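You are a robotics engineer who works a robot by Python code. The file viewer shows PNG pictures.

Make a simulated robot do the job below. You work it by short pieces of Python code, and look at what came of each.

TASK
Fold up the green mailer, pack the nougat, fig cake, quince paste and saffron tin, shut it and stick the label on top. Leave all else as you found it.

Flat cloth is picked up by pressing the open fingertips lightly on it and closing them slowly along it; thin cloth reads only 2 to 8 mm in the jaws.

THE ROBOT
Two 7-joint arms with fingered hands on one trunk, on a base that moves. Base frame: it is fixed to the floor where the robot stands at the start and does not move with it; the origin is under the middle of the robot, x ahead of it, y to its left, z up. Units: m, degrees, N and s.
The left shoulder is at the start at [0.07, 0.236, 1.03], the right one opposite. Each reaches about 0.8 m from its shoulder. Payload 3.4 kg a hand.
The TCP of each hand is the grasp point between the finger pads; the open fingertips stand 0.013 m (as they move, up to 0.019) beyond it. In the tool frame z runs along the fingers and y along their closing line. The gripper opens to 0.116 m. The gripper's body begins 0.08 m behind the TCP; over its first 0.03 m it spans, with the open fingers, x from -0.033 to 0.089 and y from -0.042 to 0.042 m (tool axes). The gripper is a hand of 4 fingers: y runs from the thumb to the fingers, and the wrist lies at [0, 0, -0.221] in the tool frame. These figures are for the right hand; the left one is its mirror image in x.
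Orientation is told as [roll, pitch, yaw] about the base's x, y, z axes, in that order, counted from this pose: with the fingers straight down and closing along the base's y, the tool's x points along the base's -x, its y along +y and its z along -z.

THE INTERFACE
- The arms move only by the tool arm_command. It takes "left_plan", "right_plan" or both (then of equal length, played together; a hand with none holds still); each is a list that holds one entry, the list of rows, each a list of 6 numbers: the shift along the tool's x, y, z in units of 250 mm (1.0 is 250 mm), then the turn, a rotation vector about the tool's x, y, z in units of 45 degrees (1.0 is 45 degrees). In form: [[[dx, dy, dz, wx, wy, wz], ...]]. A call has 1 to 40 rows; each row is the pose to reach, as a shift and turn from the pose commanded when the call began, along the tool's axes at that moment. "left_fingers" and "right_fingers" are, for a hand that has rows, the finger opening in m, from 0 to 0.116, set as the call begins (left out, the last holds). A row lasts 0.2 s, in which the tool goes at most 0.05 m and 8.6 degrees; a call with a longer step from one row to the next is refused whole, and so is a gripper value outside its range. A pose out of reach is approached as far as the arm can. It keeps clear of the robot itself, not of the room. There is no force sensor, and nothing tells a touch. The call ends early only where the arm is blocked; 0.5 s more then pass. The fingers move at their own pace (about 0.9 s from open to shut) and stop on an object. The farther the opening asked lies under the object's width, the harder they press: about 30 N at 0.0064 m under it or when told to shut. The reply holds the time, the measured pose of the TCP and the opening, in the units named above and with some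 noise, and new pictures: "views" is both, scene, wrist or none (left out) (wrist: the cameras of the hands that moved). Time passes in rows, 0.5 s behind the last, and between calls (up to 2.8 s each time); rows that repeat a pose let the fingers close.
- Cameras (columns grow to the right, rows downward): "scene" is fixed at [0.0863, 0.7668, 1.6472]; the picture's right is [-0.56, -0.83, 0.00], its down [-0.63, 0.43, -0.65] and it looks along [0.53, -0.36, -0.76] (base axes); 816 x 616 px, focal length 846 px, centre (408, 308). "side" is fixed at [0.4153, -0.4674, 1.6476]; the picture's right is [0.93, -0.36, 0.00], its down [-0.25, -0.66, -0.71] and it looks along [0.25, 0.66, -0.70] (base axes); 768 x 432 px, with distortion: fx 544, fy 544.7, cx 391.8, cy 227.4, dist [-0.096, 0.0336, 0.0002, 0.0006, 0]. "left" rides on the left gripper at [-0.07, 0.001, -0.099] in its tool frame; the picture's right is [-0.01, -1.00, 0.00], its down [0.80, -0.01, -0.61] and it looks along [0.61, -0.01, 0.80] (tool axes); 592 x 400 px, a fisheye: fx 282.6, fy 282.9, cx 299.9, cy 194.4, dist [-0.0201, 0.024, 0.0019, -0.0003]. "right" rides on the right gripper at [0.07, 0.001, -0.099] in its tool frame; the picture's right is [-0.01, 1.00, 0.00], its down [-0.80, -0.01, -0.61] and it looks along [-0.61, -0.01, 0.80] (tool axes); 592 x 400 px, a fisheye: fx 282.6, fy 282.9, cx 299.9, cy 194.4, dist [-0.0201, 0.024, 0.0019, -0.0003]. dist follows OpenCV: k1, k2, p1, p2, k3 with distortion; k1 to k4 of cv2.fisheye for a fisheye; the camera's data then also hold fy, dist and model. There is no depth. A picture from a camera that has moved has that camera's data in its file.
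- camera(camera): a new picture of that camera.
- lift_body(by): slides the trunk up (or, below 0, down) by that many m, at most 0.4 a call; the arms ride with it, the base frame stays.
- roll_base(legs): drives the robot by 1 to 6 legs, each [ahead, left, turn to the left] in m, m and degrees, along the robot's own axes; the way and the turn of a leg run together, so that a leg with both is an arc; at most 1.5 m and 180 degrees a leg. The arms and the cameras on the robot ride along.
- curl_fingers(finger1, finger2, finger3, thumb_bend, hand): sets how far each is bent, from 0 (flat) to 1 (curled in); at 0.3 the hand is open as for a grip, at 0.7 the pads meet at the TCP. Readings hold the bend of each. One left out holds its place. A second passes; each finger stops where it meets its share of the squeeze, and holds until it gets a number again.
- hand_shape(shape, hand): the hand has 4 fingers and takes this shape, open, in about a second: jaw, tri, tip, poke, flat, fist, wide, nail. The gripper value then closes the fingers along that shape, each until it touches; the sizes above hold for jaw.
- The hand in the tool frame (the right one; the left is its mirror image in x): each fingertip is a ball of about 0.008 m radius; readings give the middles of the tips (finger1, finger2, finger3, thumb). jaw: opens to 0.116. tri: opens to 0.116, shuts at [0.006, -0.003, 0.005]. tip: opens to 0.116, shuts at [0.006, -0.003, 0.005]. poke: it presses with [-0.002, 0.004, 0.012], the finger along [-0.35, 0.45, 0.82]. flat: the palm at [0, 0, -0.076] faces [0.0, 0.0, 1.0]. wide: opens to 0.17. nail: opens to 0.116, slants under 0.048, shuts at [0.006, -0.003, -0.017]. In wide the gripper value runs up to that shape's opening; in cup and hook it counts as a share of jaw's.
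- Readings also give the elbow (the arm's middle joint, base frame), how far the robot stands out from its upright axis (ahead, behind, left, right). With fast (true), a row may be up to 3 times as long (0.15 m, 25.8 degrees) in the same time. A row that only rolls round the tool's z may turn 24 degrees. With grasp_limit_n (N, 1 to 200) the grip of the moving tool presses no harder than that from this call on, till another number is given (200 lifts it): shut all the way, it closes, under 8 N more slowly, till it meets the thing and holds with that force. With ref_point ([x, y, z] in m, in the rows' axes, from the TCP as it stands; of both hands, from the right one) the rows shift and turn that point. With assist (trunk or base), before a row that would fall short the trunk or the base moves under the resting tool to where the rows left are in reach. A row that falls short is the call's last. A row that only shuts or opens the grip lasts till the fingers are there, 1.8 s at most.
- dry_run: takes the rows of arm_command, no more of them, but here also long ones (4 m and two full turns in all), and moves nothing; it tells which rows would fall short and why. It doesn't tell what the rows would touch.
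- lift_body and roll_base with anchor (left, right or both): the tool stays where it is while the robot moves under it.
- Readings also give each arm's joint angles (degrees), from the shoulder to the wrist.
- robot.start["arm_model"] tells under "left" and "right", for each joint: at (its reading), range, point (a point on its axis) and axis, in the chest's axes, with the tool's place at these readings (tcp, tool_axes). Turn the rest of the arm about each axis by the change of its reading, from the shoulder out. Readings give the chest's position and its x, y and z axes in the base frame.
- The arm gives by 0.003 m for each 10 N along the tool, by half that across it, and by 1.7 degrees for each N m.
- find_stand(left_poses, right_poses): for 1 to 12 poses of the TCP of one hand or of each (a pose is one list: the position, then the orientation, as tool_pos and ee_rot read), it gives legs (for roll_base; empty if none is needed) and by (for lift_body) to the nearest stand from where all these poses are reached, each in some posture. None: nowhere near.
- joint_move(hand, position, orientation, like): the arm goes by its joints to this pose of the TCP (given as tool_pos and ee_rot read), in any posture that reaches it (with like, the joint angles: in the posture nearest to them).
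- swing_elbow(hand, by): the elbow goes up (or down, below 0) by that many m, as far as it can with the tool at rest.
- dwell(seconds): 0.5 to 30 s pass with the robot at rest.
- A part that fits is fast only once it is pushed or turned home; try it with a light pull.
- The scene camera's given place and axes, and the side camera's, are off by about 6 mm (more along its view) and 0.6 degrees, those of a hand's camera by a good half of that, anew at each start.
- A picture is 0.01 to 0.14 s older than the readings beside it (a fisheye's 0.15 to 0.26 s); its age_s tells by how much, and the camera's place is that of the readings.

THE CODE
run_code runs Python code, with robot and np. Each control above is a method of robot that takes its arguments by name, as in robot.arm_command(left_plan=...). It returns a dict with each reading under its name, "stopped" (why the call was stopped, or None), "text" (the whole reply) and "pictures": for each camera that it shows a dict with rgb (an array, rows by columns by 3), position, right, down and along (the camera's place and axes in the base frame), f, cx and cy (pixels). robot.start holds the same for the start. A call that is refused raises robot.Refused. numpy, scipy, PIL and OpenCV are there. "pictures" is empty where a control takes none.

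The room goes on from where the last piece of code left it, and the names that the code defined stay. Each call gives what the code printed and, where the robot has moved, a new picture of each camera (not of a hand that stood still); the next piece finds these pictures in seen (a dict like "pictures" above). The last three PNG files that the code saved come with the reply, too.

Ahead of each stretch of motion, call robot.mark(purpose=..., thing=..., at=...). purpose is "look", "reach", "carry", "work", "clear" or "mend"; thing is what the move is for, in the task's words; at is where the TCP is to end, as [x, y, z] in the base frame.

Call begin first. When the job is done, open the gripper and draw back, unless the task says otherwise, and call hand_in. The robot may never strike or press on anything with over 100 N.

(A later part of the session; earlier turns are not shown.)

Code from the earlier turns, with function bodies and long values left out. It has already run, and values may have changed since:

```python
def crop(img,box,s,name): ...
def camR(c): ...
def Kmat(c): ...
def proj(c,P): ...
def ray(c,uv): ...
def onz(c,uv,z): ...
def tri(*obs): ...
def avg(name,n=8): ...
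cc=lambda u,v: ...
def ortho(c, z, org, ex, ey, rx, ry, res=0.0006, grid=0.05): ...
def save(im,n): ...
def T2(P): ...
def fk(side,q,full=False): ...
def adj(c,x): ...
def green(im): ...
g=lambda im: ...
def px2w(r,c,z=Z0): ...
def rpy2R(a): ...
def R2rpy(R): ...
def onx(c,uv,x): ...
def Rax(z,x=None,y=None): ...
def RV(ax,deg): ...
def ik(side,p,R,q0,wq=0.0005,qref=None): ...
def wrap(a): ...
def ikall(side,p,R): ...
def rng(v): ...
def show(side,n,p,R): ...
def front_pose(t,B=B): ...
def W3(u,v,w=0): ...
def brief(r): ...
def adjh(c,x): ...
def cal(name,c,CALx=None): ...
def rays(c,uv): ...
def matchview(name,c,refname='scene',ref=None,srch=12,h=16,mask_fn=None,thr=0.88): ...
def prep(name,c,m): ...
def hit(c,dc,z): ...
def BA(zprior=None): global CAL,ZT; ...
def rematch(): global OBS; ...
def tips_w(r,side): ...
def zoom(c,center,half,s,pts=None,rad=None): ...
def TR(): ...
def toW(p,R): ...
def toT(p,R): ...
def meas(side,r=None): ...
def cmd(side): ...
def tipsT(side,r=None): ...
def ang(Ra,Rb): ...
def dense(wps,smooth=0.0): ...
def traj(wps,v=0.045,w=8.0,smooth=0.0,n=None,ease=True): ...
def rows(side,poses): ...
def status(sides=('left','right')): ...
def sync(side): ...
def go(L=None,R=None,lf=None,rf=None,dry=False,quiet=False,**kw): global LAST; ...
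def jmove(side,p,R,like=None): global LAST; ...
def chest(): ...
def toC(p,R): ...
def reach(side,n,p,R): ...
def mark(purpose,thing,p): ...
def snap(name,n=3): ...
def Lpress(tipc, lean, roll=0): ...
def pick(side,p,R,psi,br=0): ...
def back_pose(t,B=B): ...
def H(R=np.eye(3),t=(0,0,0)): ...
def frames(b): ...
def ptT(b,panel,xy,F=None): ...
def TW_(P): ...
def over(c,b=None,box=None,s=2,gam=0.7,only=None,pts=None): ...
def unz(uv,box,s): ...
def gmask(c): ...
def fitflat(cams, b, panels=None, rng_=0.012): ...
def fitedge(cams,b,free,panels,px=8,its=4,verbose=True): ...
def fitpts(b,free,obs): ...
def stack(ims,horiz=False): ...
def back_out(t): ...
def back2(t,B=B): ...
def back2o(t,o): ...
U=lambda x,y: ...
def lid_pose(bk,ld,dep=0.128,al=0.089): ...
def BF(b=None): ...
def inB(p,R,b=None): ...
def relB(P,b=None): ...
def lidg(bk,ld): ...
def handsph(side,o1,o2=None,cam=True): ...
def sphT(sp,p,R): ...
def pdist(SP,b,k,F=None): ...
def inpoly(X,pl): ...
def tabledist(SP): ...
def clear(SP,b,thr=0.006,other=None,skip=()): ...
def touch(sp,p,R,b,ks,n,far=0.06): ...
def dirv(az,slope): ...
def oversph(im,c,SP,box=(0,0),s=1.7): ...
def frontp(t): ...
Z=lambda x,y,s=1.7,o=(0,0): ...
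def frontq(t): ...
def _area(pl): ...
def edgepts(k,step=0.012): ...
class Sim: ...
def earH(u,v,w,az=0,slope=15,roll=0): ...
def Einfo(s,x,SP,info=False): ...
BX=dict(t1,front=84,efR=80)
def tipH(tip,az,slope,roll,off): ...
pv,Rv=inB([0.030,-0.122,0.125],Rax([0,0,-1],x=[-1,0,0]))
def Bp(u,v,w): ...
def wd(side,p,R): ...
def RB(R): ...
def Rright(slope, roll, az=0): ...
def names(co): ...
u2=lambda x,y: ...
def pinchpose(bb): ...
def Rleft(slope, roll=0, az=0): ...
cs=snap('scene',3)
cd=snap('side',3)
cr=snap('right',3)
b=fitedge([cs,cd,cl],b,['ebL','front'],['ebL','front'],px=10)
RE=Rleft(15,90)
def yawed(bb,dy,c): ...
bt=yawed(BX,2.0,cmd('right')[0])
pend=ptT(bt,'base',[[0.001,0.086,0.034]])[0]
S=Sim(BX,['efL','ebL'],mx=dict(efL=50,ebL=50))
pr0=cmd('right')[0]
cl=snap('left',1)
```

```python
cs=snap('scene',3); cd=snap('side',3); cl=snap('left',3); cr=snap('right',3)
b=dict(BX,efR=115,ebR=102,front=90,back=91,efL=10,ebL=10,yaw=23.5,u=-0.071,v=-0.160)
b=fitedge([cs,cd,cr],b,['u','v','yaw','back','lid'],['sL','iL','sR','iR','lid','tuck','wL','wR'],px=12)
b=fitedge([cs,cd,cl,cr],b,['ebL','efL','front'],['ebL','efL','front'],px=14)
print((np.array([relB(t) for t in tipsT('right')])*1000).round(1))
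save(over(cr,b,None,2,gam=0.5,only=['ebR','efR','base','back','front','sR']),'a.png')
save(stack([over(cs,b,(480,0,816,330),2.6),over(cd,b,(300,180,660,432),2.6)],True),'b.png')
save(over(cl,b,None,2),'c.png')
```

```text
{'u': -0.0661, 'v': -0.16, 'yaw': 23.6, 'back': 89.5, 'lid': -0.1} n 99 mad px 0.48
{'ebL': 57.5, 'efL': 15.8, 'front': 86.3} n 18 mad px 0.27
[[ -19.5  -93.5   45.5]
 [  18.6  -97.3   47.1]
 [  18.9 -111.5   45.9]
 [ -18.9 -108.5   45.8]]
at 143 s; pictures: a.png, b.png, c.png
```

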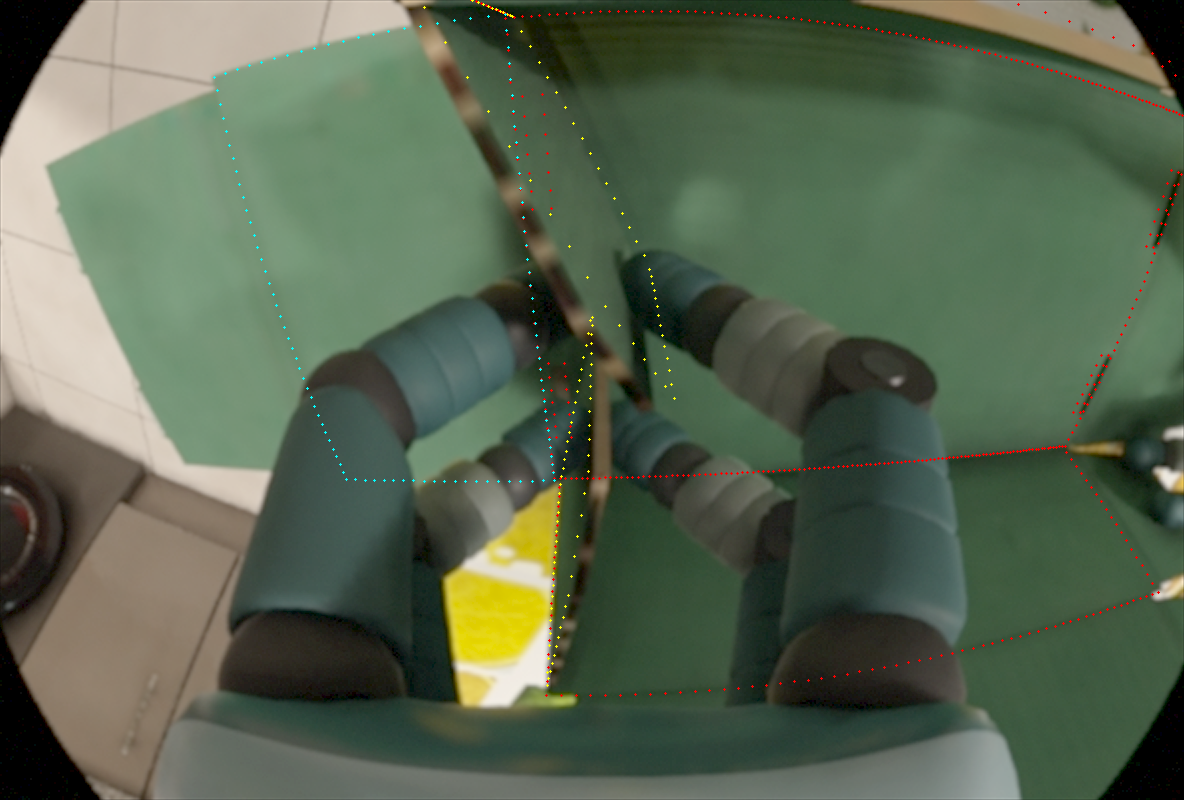

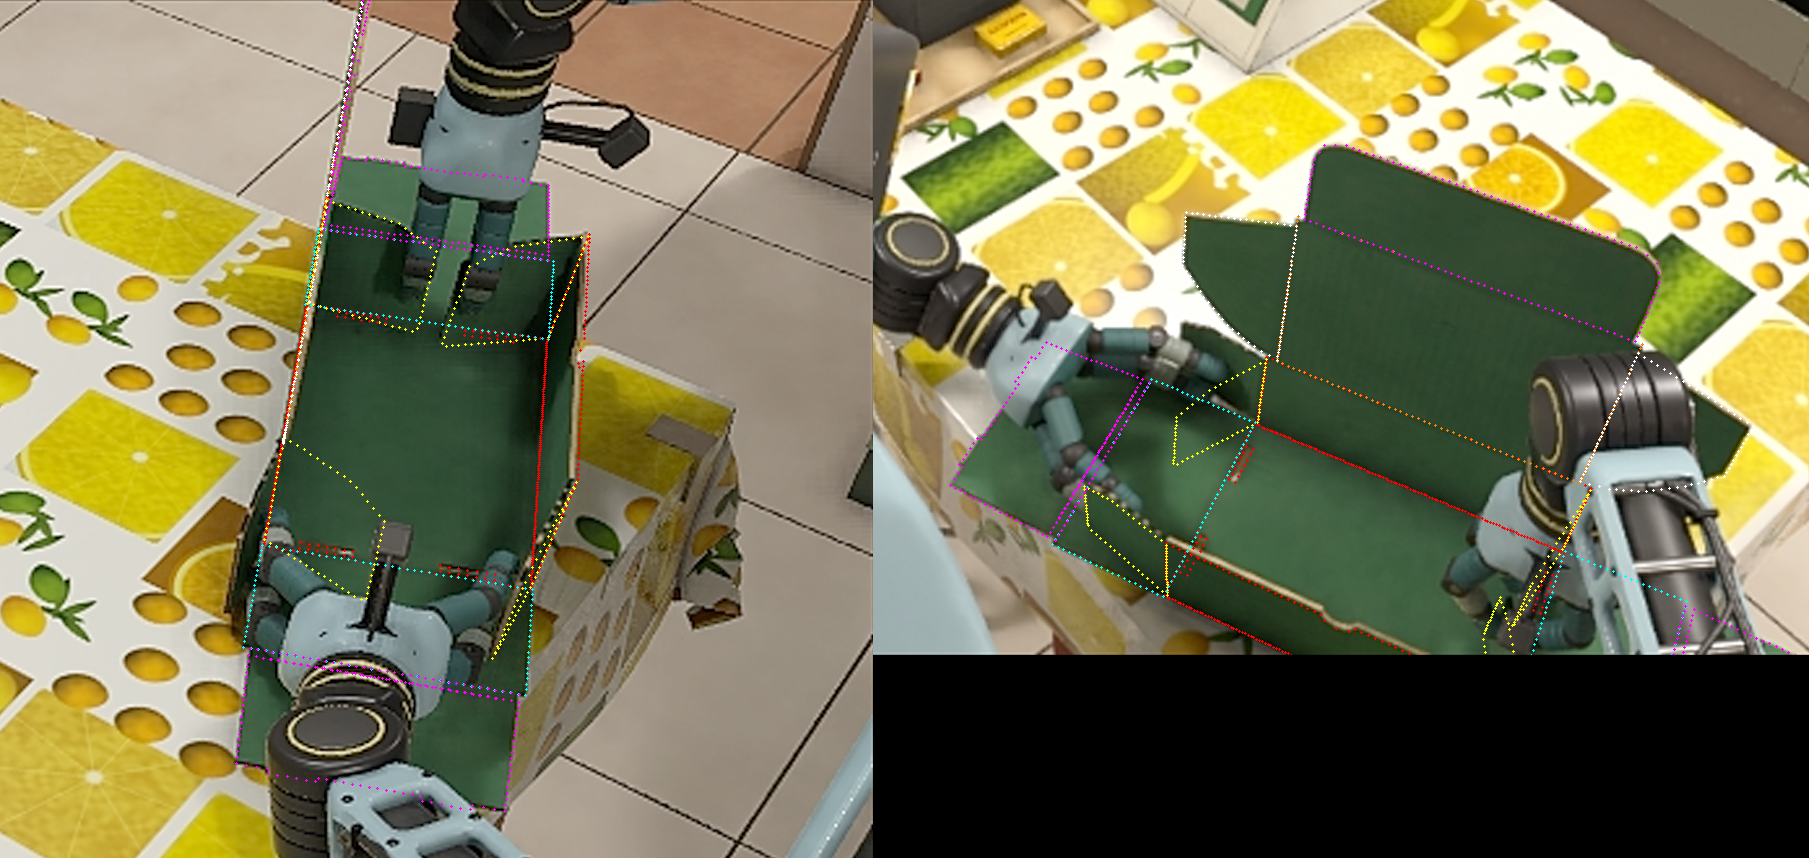

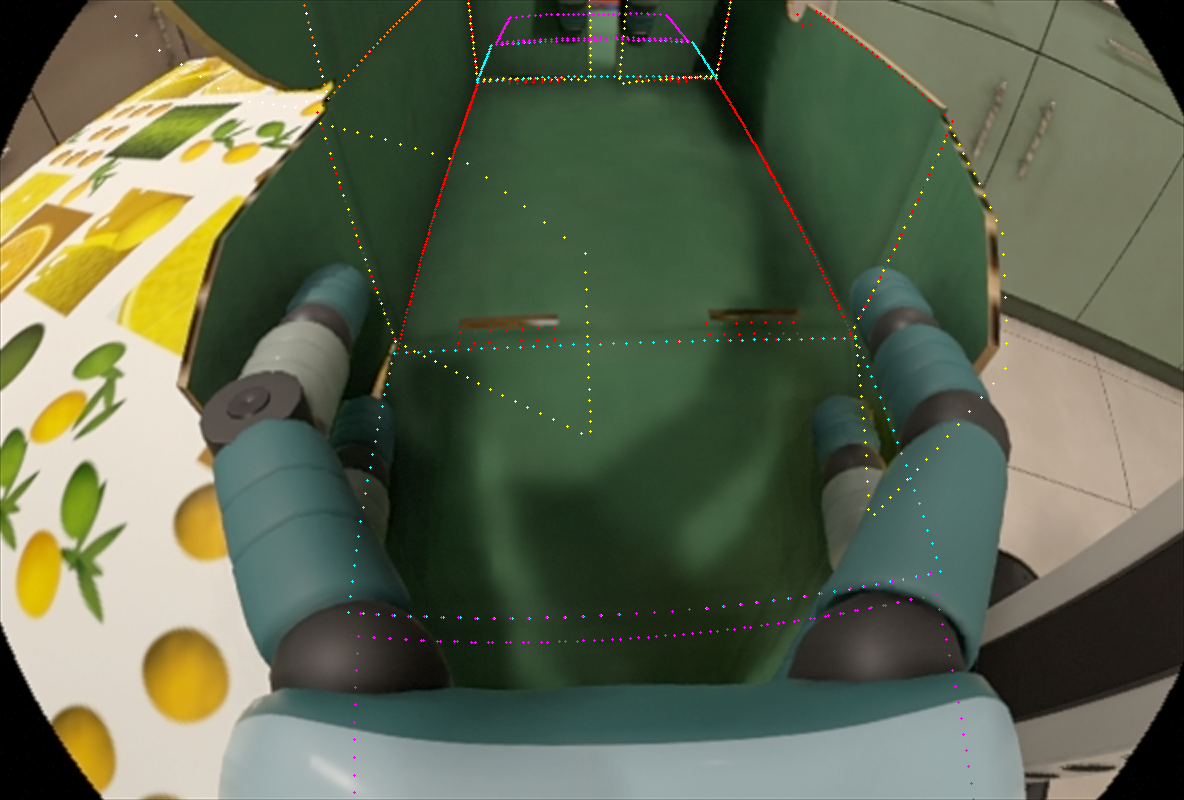

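```python
BX.update({k:b[k] for k in('u','v','yaw','back','lid','front')}); BX.update(efR=113,ebR=102,efL=16,ebL=-8)
ev=RB(np.eye(3))[:,1]; eu=RB(np.eye(3))[:,0]; RE=Rleft(15,90); print(relB(cmd('left')[0]))
pq=Bp(0.003,0.212,0.037)
mark('mend','green mailer (left ears)',pq)
go(L=traj([cmd('left'),(pq,RE)],n=4,ease=False))
cs=snap('scene',3); cd=snap('side',3); cl=snap('left',3); cr=snap('right',3)
b=dict(BX,efL=20,ebL=10)
b=fitedge([cs,cd,cr],b,['u','v','yaw','back','lid'],['sL','iL','sR','iR','lid','tuck','wL','wR'],px=6)
save(stack([over(cs,b,(480,0,816,330),2.6),over(cd,b,(300,180,660,432),2.6)],True),'b.png')
save(over(cl,b,None,2),'c.png')
```

```text
[0.0119 0.1624 0.035 ]
L at [-0.148   0.0351  0.0373] err mm [ 0.3 -0.3  0.3] deg [-0.   0.1 -0.1] w 0.1099 q [-30, 59, -12, 113, 141, -36, -21]
R at [-0.0286 -0.2527  0.0488] err mm [1.9 1.6 1.3] deg [-0.1 -0.3 -0.1] w 0.0003 q [57, 33, -68, 96, 63, -95, -57]
{'u': -0.0663, 'v': -0.16, 'yaw': 23.5, 'back': 90.0, 'lid': -1.0} n 106 mad px 0.45
at 145 s; pictures: scene, left, side, b.png, c.png
```

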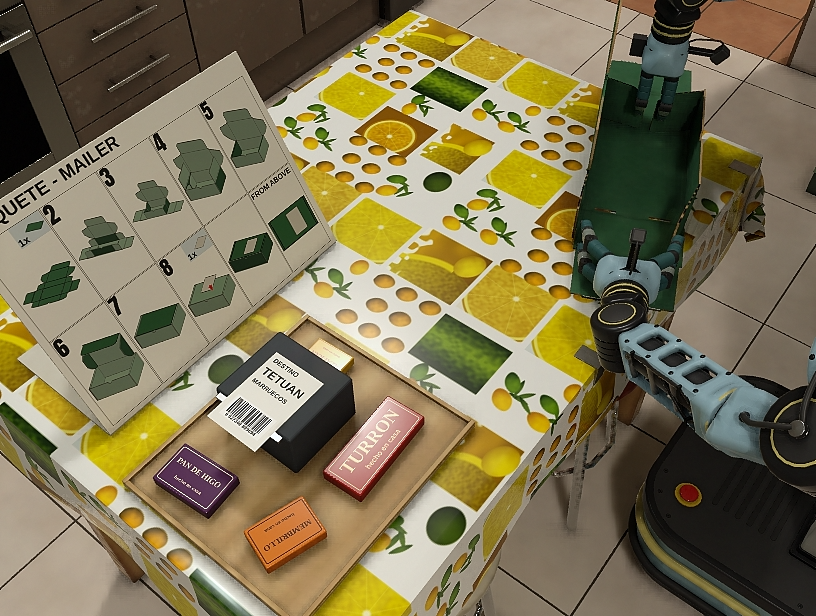

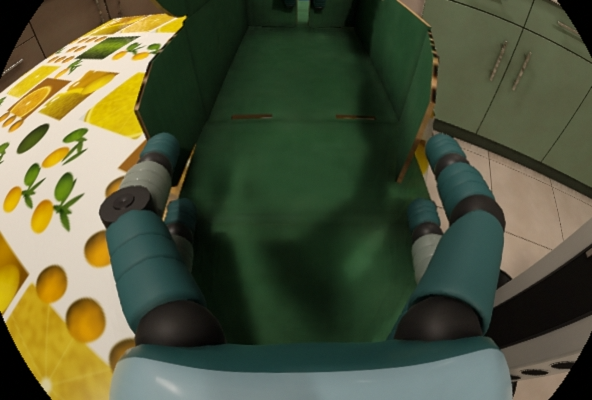

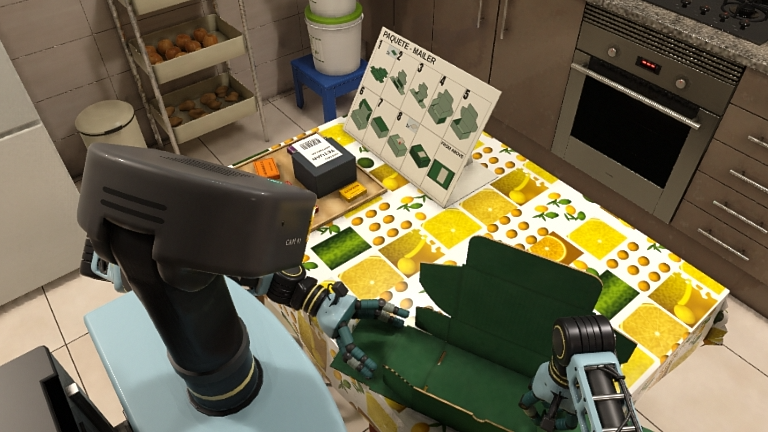

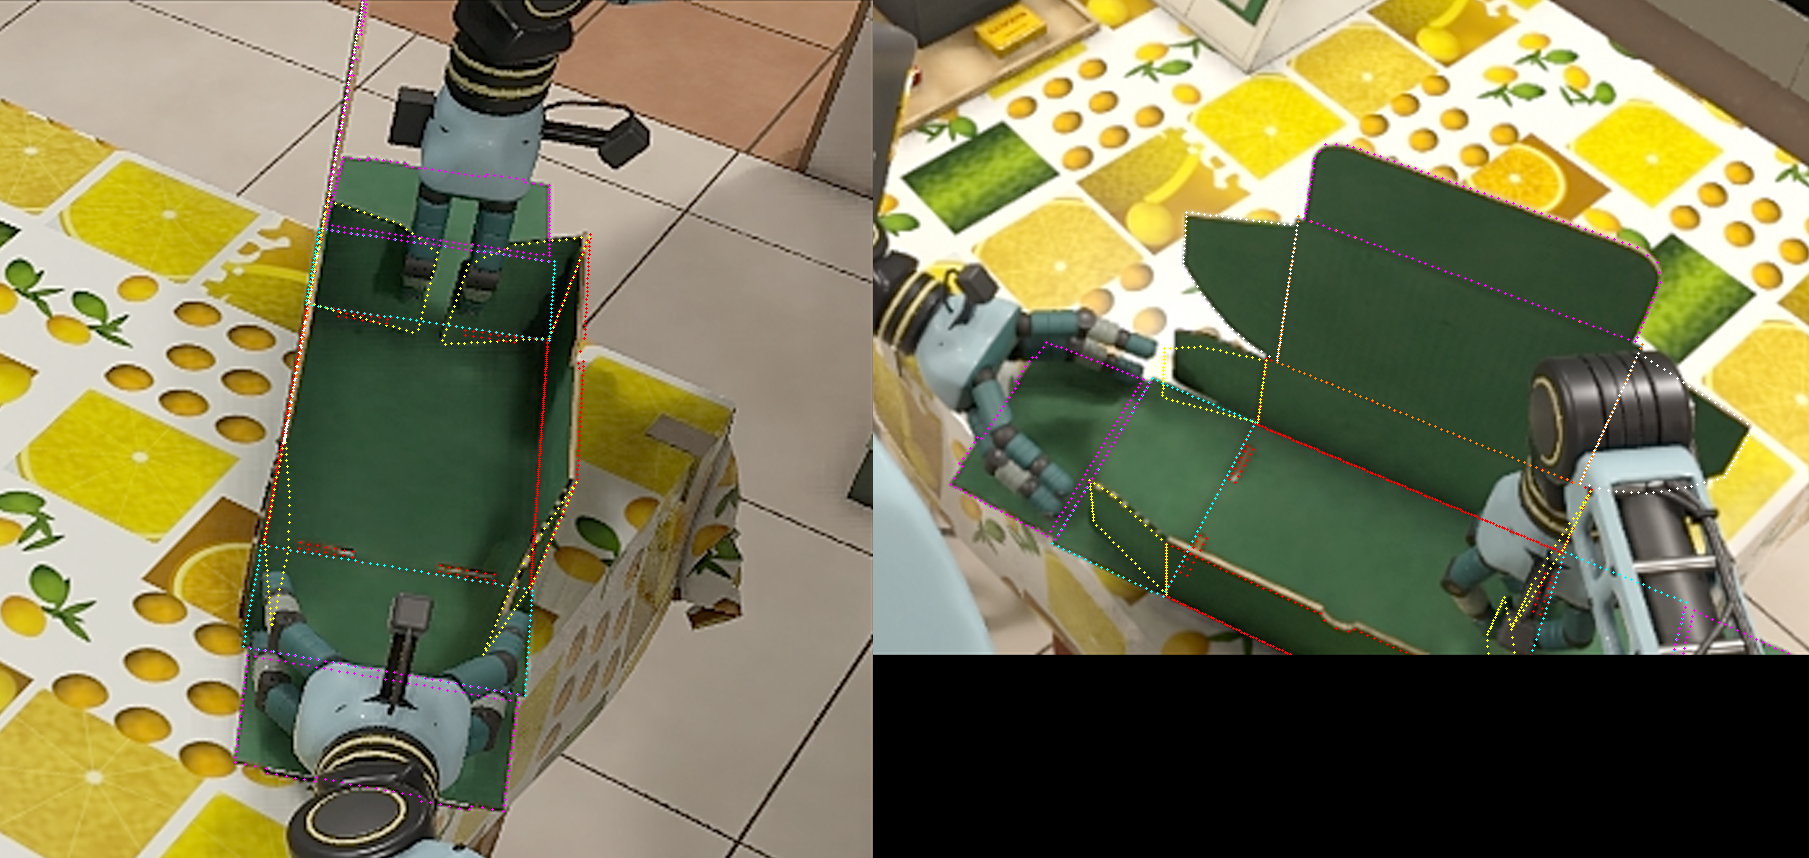

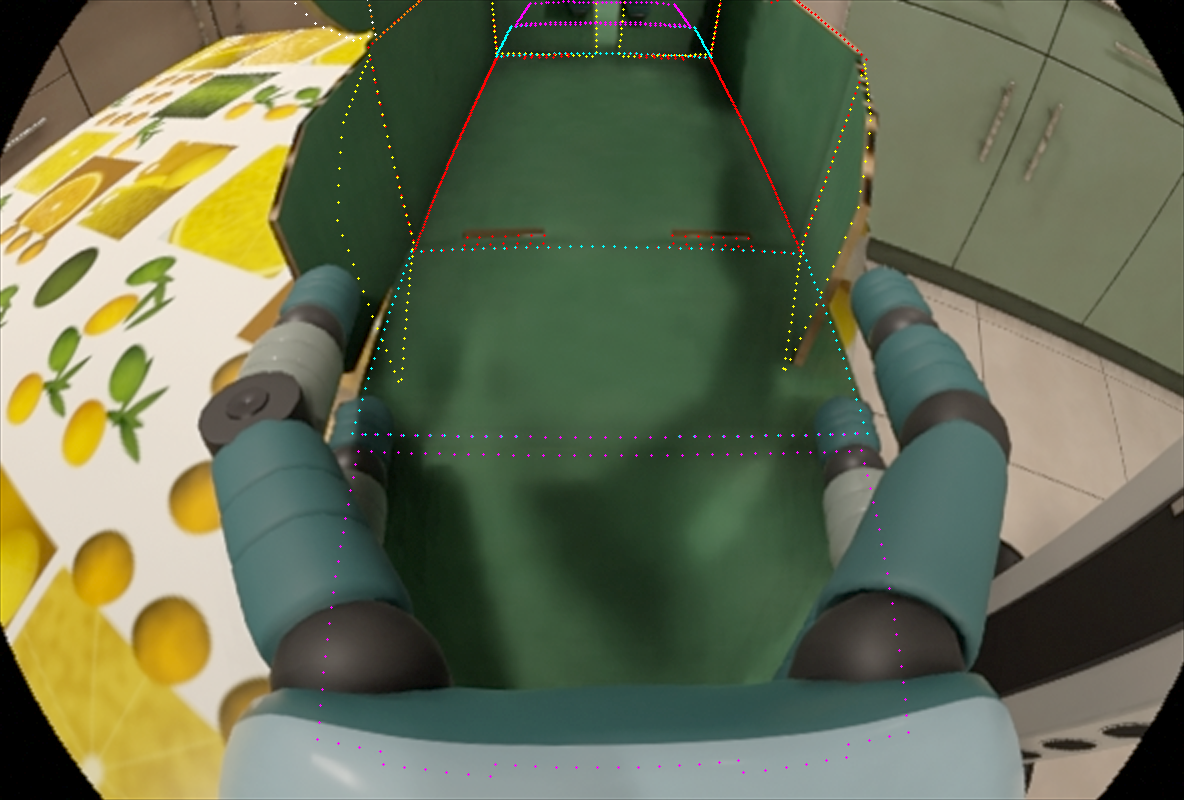

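```python
b2=fitpts(dict(b,ebL=-5,efL=18),['ebL','efL'],[(cl,'ebL',(0.065,0.073),u2(274,219)),(cl,'efL',(-0.065,0.073),u2(866,205)),(cl,'efL',(-0.005,0.072),u2(800,362))])
BX.update({k:b2[k] for k in('u','v','yaw','back','lid','efL','ebL')})
ev=RB(np.eye(3))[:,1]; eu=RB(np.eye(3))[:,0]; RE=Rleft(15,90)
E_=[relB(ptT(BX,k,xy)[0]) for k,xy in(('ebL',(0.055,0.073)),('efL',(-0.055,0.073)))]; print(E_); uc=(E_[0][0]+E_[1][0])/2+0.002
pc=touch(handsph('left',0.17),Bp(uc,0.18,0.036),RE,BX,['efL','ebL'],-ev); print('touch',relB(pc))
pr0=cmd('right')[0]
mark('reach','green mailer (left ears)',pc)
p1_=Bp(uc,0.208,0.037)
go(L=traj([cmd('left'),(p1_,RE)],n=2,ease=False)+traj([(p1_,RE),(pc+0.001*ev,RE)],n=4,ease=False),R=traj([(pr0,Rv),(pr0+[0,0,0.0015],Rv)],n=2,ease=False),lf=0.17)
cl=snap('left',1); cs=snap('scene',1); save(over(cl,BX,None,2,only=['efL','ebL','base']),'c.png'); save(over(cs,None,(520,150,760,330),4),'b.png')
```

```text
{'ebL': -3.4, 'efL': 18.2} res [ 0.1  5.   0.2  2.8 -4.5  4.4]
[array([0.0809, 0.1879, 0.056 ]), array([-0.0573,  0.1843,  0.0574])]
touch [0.0138 0.1679 0.036 ]
L at [-0.1195 -0.0012  0.0359] err mm [ 1.4 -1.7 -0.1] deg [-0.   0.1  0.1] w 0.1691 q [-17, 56, -23, 112, 134, -31, -13]
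R at [-0.0288 -0.2538  0.05  ] err mm [1.7 0.5 1. ] deg [-0.1 -0.  -0. ] w 0.0 q [57, 33, -68, 96, 63, -95, -57]
at 146 s; pictures: scene, left, side, c.png, b.png
```

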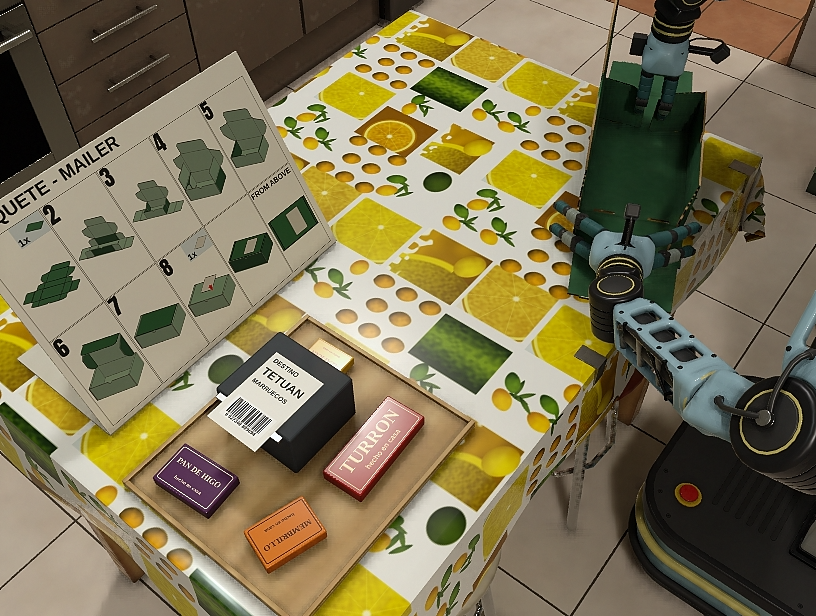

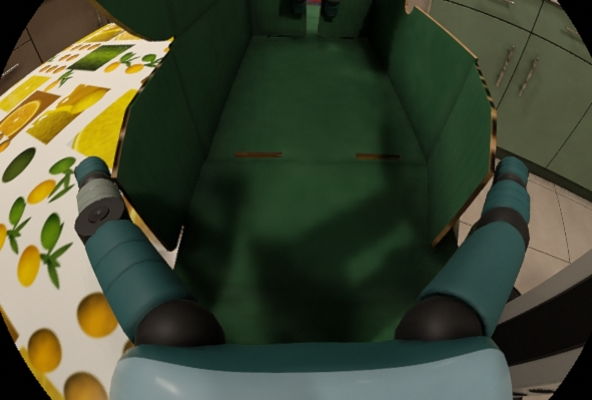

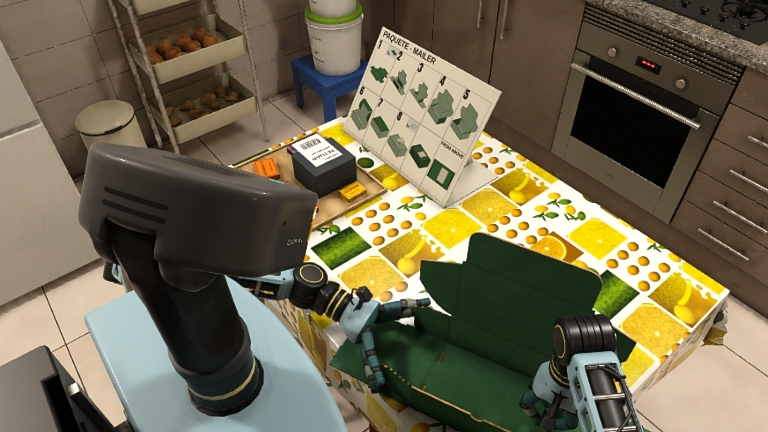

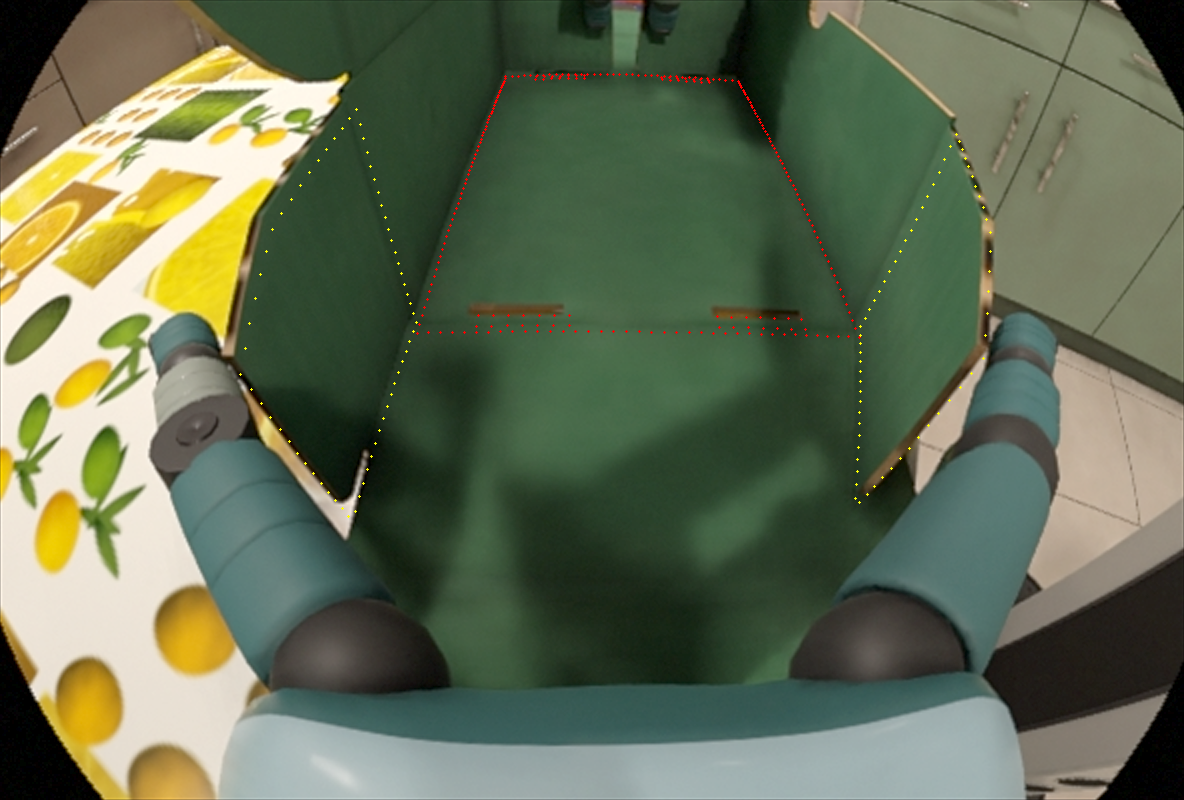

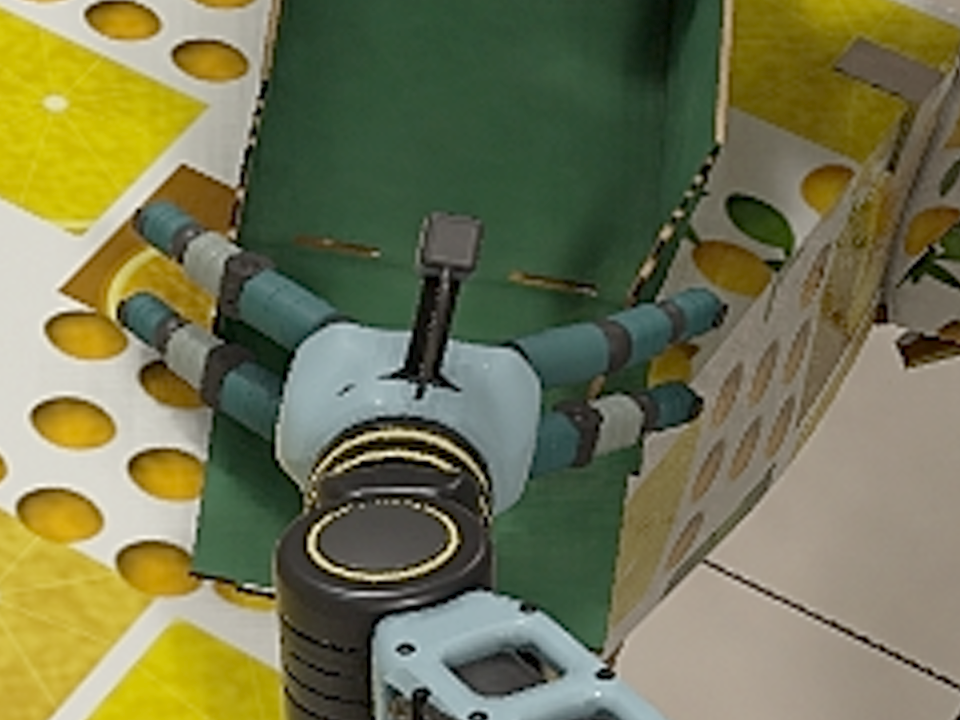

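```python
mark('work','green mailer (left ears)',Bp(0.001,0.084,0.036))
go(L=traj([cmd('left'),(Bp(0.005,0.162,0.036),RE)],n=4,ease=False),lf=0.10)
print((np.array([relB(t) for t in tipsT('left')])*1000).round(1))
cl=snap('left',1); save(over(cl,dict(BX,efL=40,ebL=35),None,2,only=['efL','ebL','base']),'c.png')
```

```text
L at [-0.1267 -0.0095  0.0364] err mm [-0.5 -0.1  0.4] deg [-0.   0.1  0. ] w 0.1093 q [-17, 56, -25, 113, 133, -30, -13]
R at [-0.0289 -0.2537  0.05  ] err mm [1.6 0.5 1. ] deg [-0.1 -0.  -0. ] w 0.0 q [57, 33, -68, 96, 63, -95, -57]
[[ 70.2 152.8  53.1]
 [ 60.3 160.   16.5]
 [-50.  159.8  16. ]
 [-59.9 152.1  53.8]]
at 147 s; pictures: scene, left, side, c.png
```

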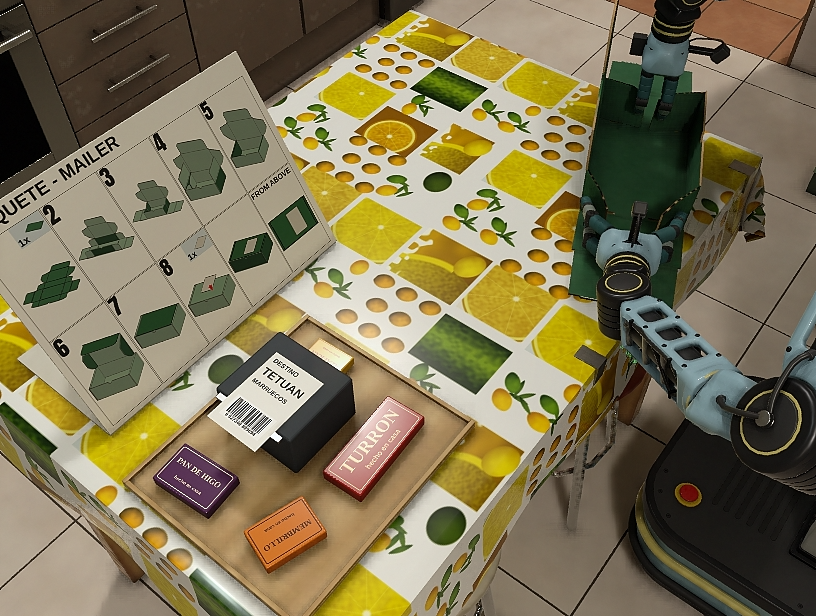

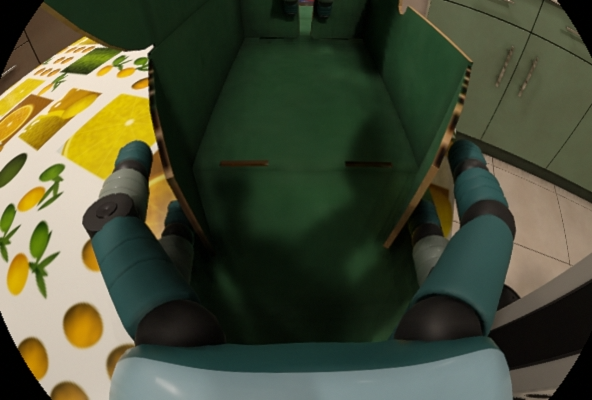

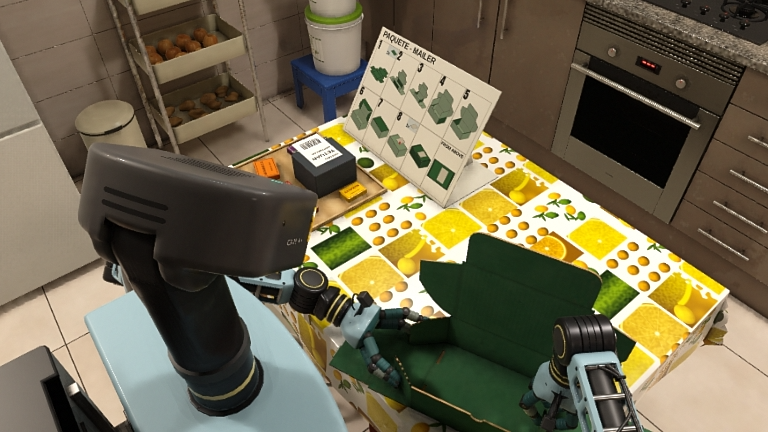

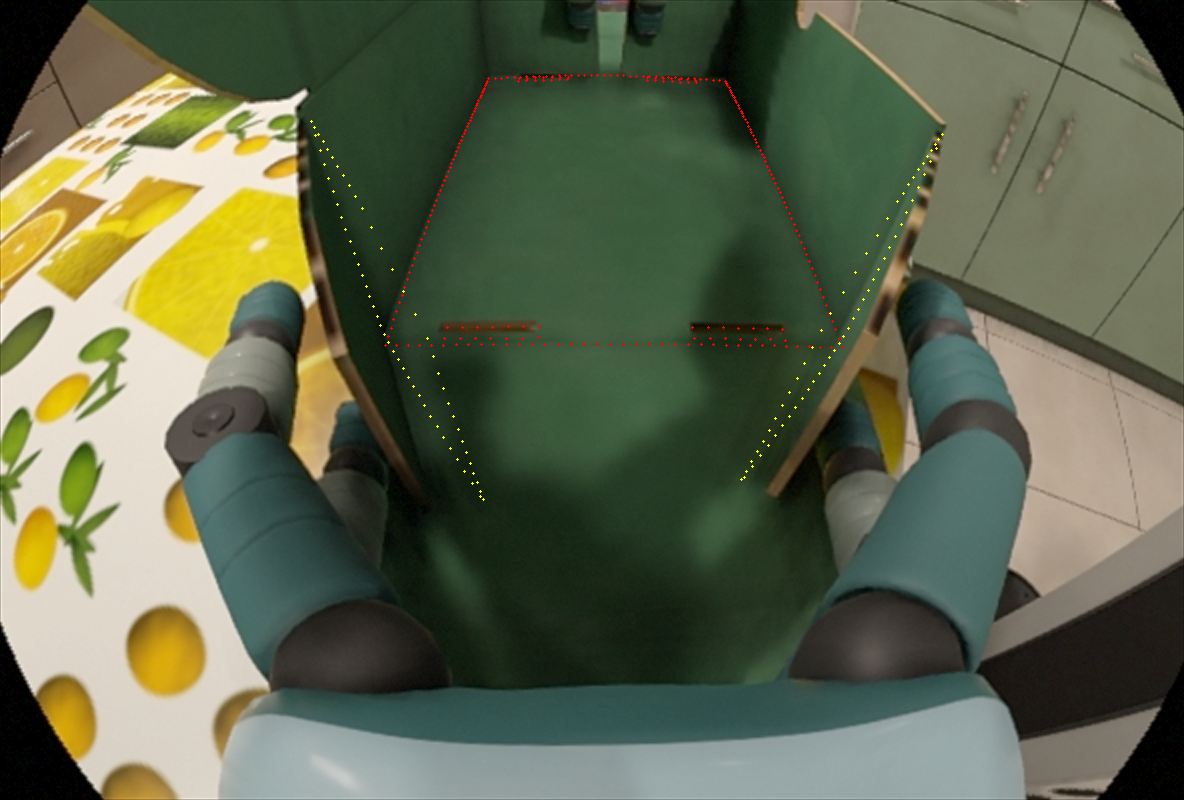

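```python
pa_=Bp(0.002,0.150,0.036); pb_=Bp(0.001,0.100,0.036)
go(L=traj([cmd('left'),(pa_,RE)],n=4,ease=False)+traj([(pa_,RE),(pb_,RE)],n=7,ease=False),lf=0.048)
print((np.array([relB(t) for t in tipsT('left')])*1000).round(1)); print((np.array([relB(t) for t in tipsT('right')])*1000).round(1))
cs=snap('scene',3); cd=snap('side',3); cl=snap('left',3); cr=snap('right',3)
b=dict(BX,efL=120,ebL=120)
b=fitedge([cs,cd,cr],b,['u','v','yaw','back','lid'],['sL','iL','sR','iR','lid','tuck','wL','wR'],px=8)
save(stack([over(cs,b,(480,0,816,330),2.6),over(cd,b,(300,180,660,432),2.6)],True),'b.png')
save(over(cl,b,None,2),'c.png'); save(over(cr,b,None,2,gam=0.5),'a.png')
```

```text
L at [-0.1055 -0.0672  0.0372] err mm [-0.3  0.7  1.2] deg [-0.   0.1 -0.1] w 0.0484 q [-1, 51, -40, 112, 123, -22, -2]
R at [-0.0287 -0.2539  0.0499] err mm [1.7 0.4 0.9] deg [-0.1 -0.  -0. ] w 0.0 q [57, 33, -67, 96, 63, -95, -57]
[[ 32.9  91.7  54.6]
 [ 32.4 101.5  18.5]
 [-31.5 101.9  17.7]
 [-30.8  92.6  53.8]]
[[ -21.5  -88.9   46.7]
 [  16.4  -94.5   48.2]
 [  16.1 -108.7   46.9]
 [ -22.3 -103.5   48.5]]
{'u': -0.0658, 'v': -0.1583, 'yaw': 22.7, 'back': 89.5, 'lid': -1.3} n 113 mad px 0.49
at 152 s; pictures: scene, left, side, b.png, c.png, a.png
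```

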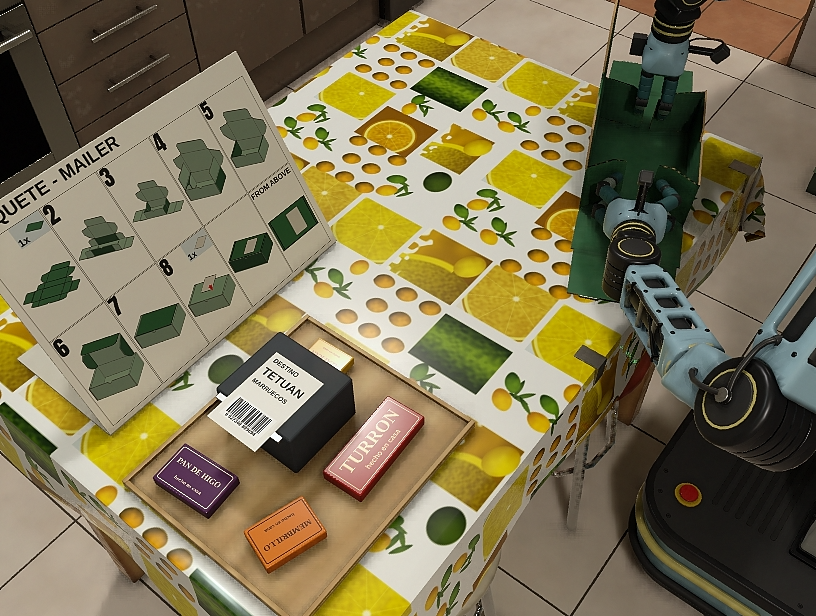

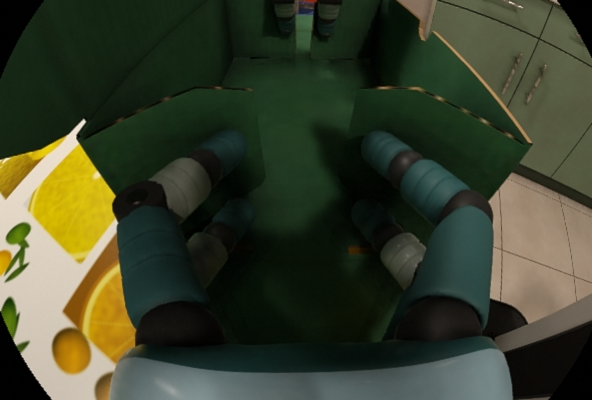

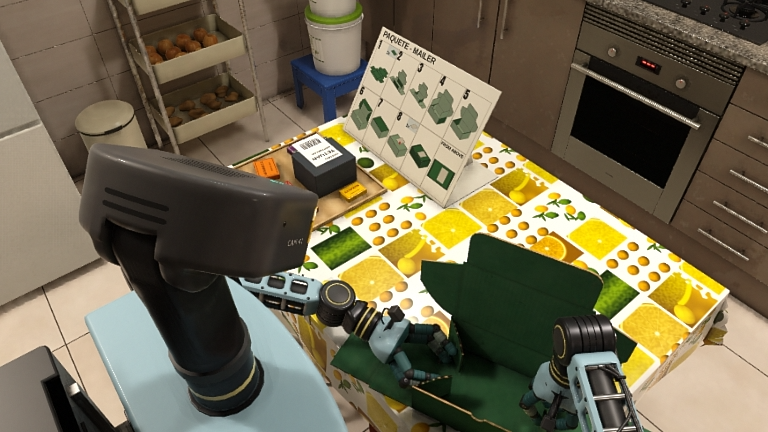

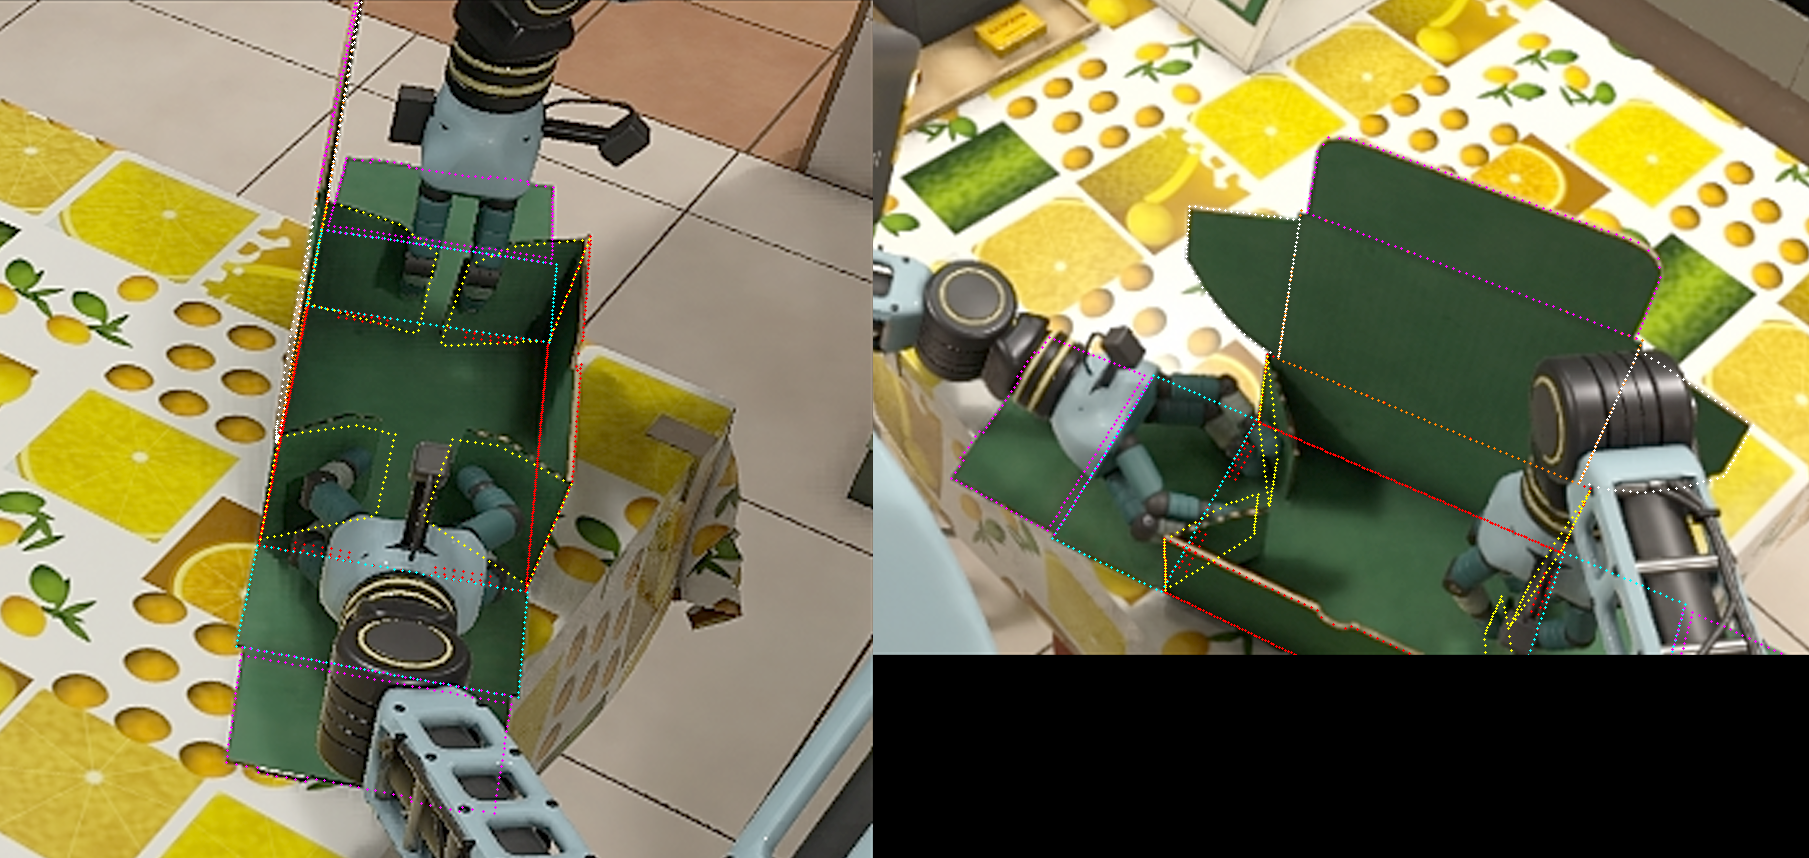

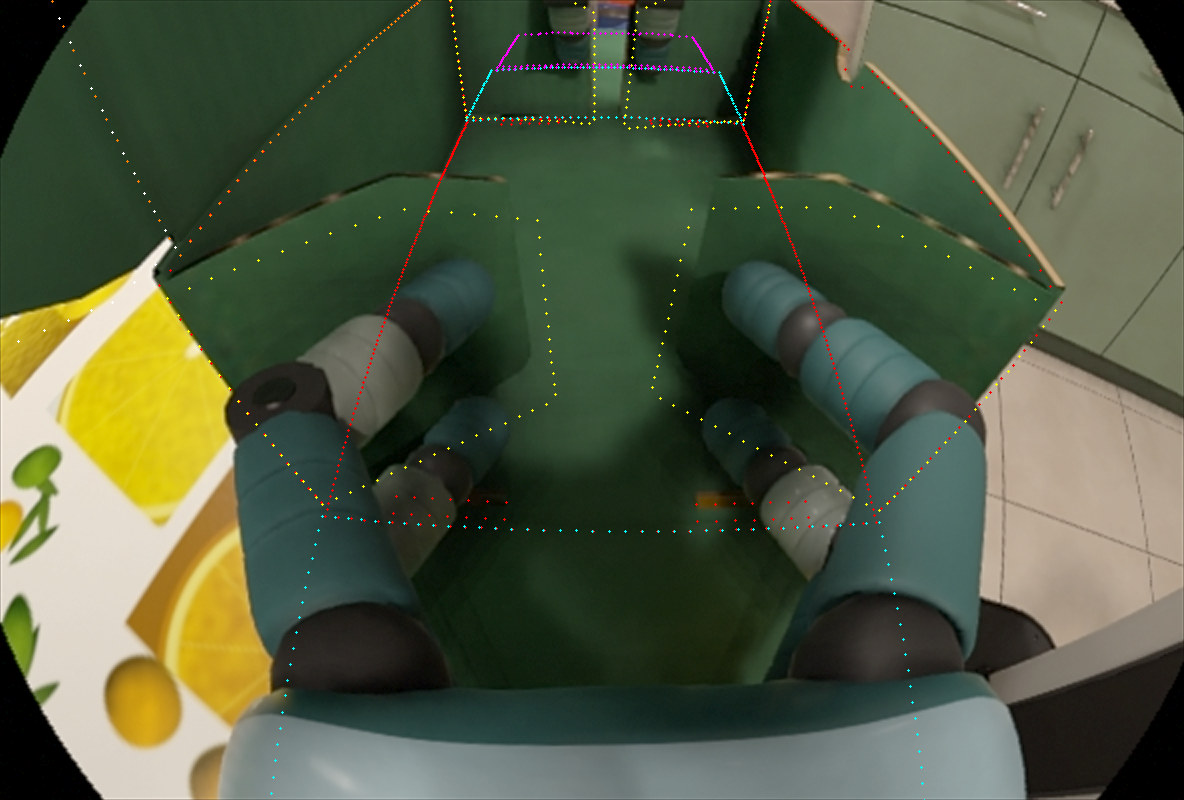

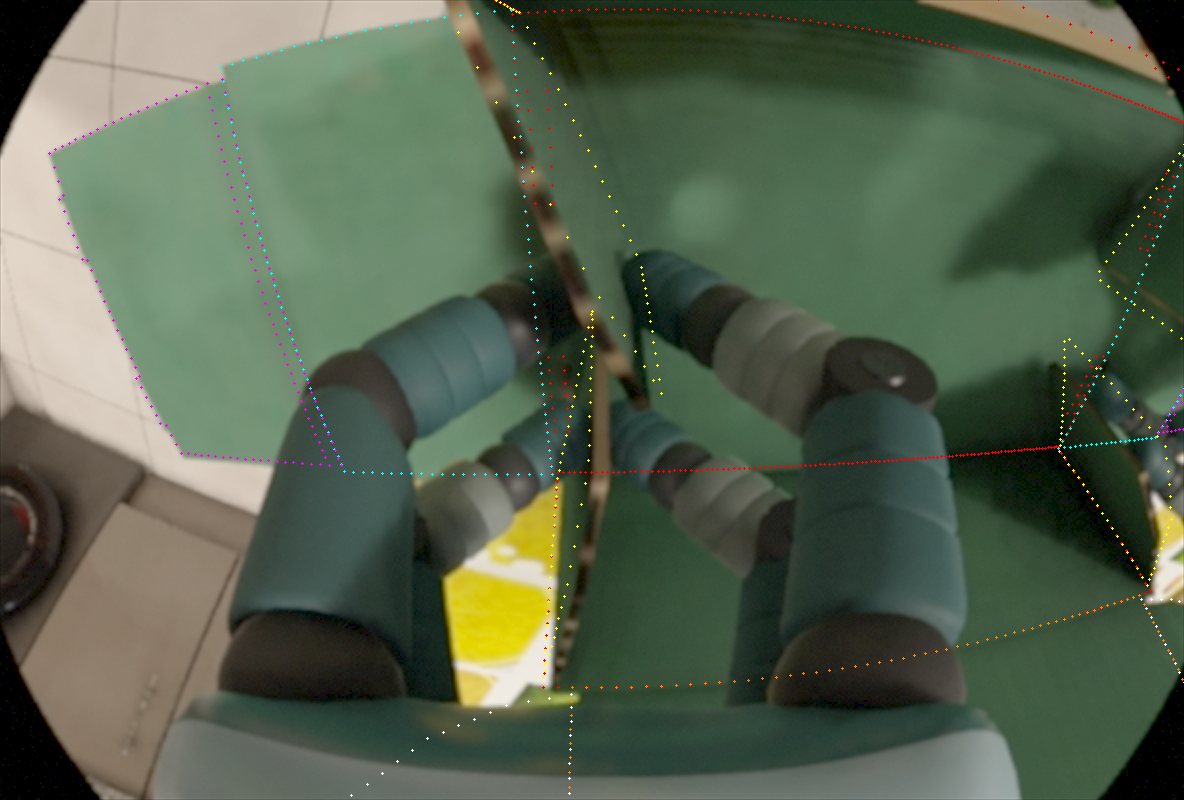

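```python
go(L=traj([cmd('left'),(Bp(0.000,0.089,0.036),RE)],n=3,ease=False),quiet=True)
LAST=robot.dwell(seconds=3); status()
cs=snap('scene',3); cd=snap('side',3); cl=snap('left',3); cr=snap('right',3)
b=dict(b,efL=136,ebL=136)
b=fitedge([cs,cd,cr],b,['u','v','yaw','back','lid'],['sL','iL','sR','iR','lid','tuck','wL','wR'],px=6)
save(over(cl,b,None,2),'c.png')
save(stack([over(cs,b,(480,0,816,330),2.6),over(cd,b,(300,180,660,432),2.6)],True),'b.png')
```

```text
L at [-0.1013 -0.0779  0.037 ] err mm [0.4 0.4 1. ] deg [-0.2  0.1  0. ] w 0.0483 q [1, 50, -43, 111, 121, -20, 0]
R at [-0.0288 -0.254   0.0499] err mm [1.7 0.3 0.9] deg [-0.1 -0.  -0. ] w 0.0 q [57, 33, -67, 96, 63, -95, -57]
{'u': -0.0657, 'v': -0.1581, 'yaw': 22.7, 'back': 89.6, 'lid': -1.4} n 112 mad px 0.49
at 156 s; pictures: scene, left, side, c.png, b.png
```

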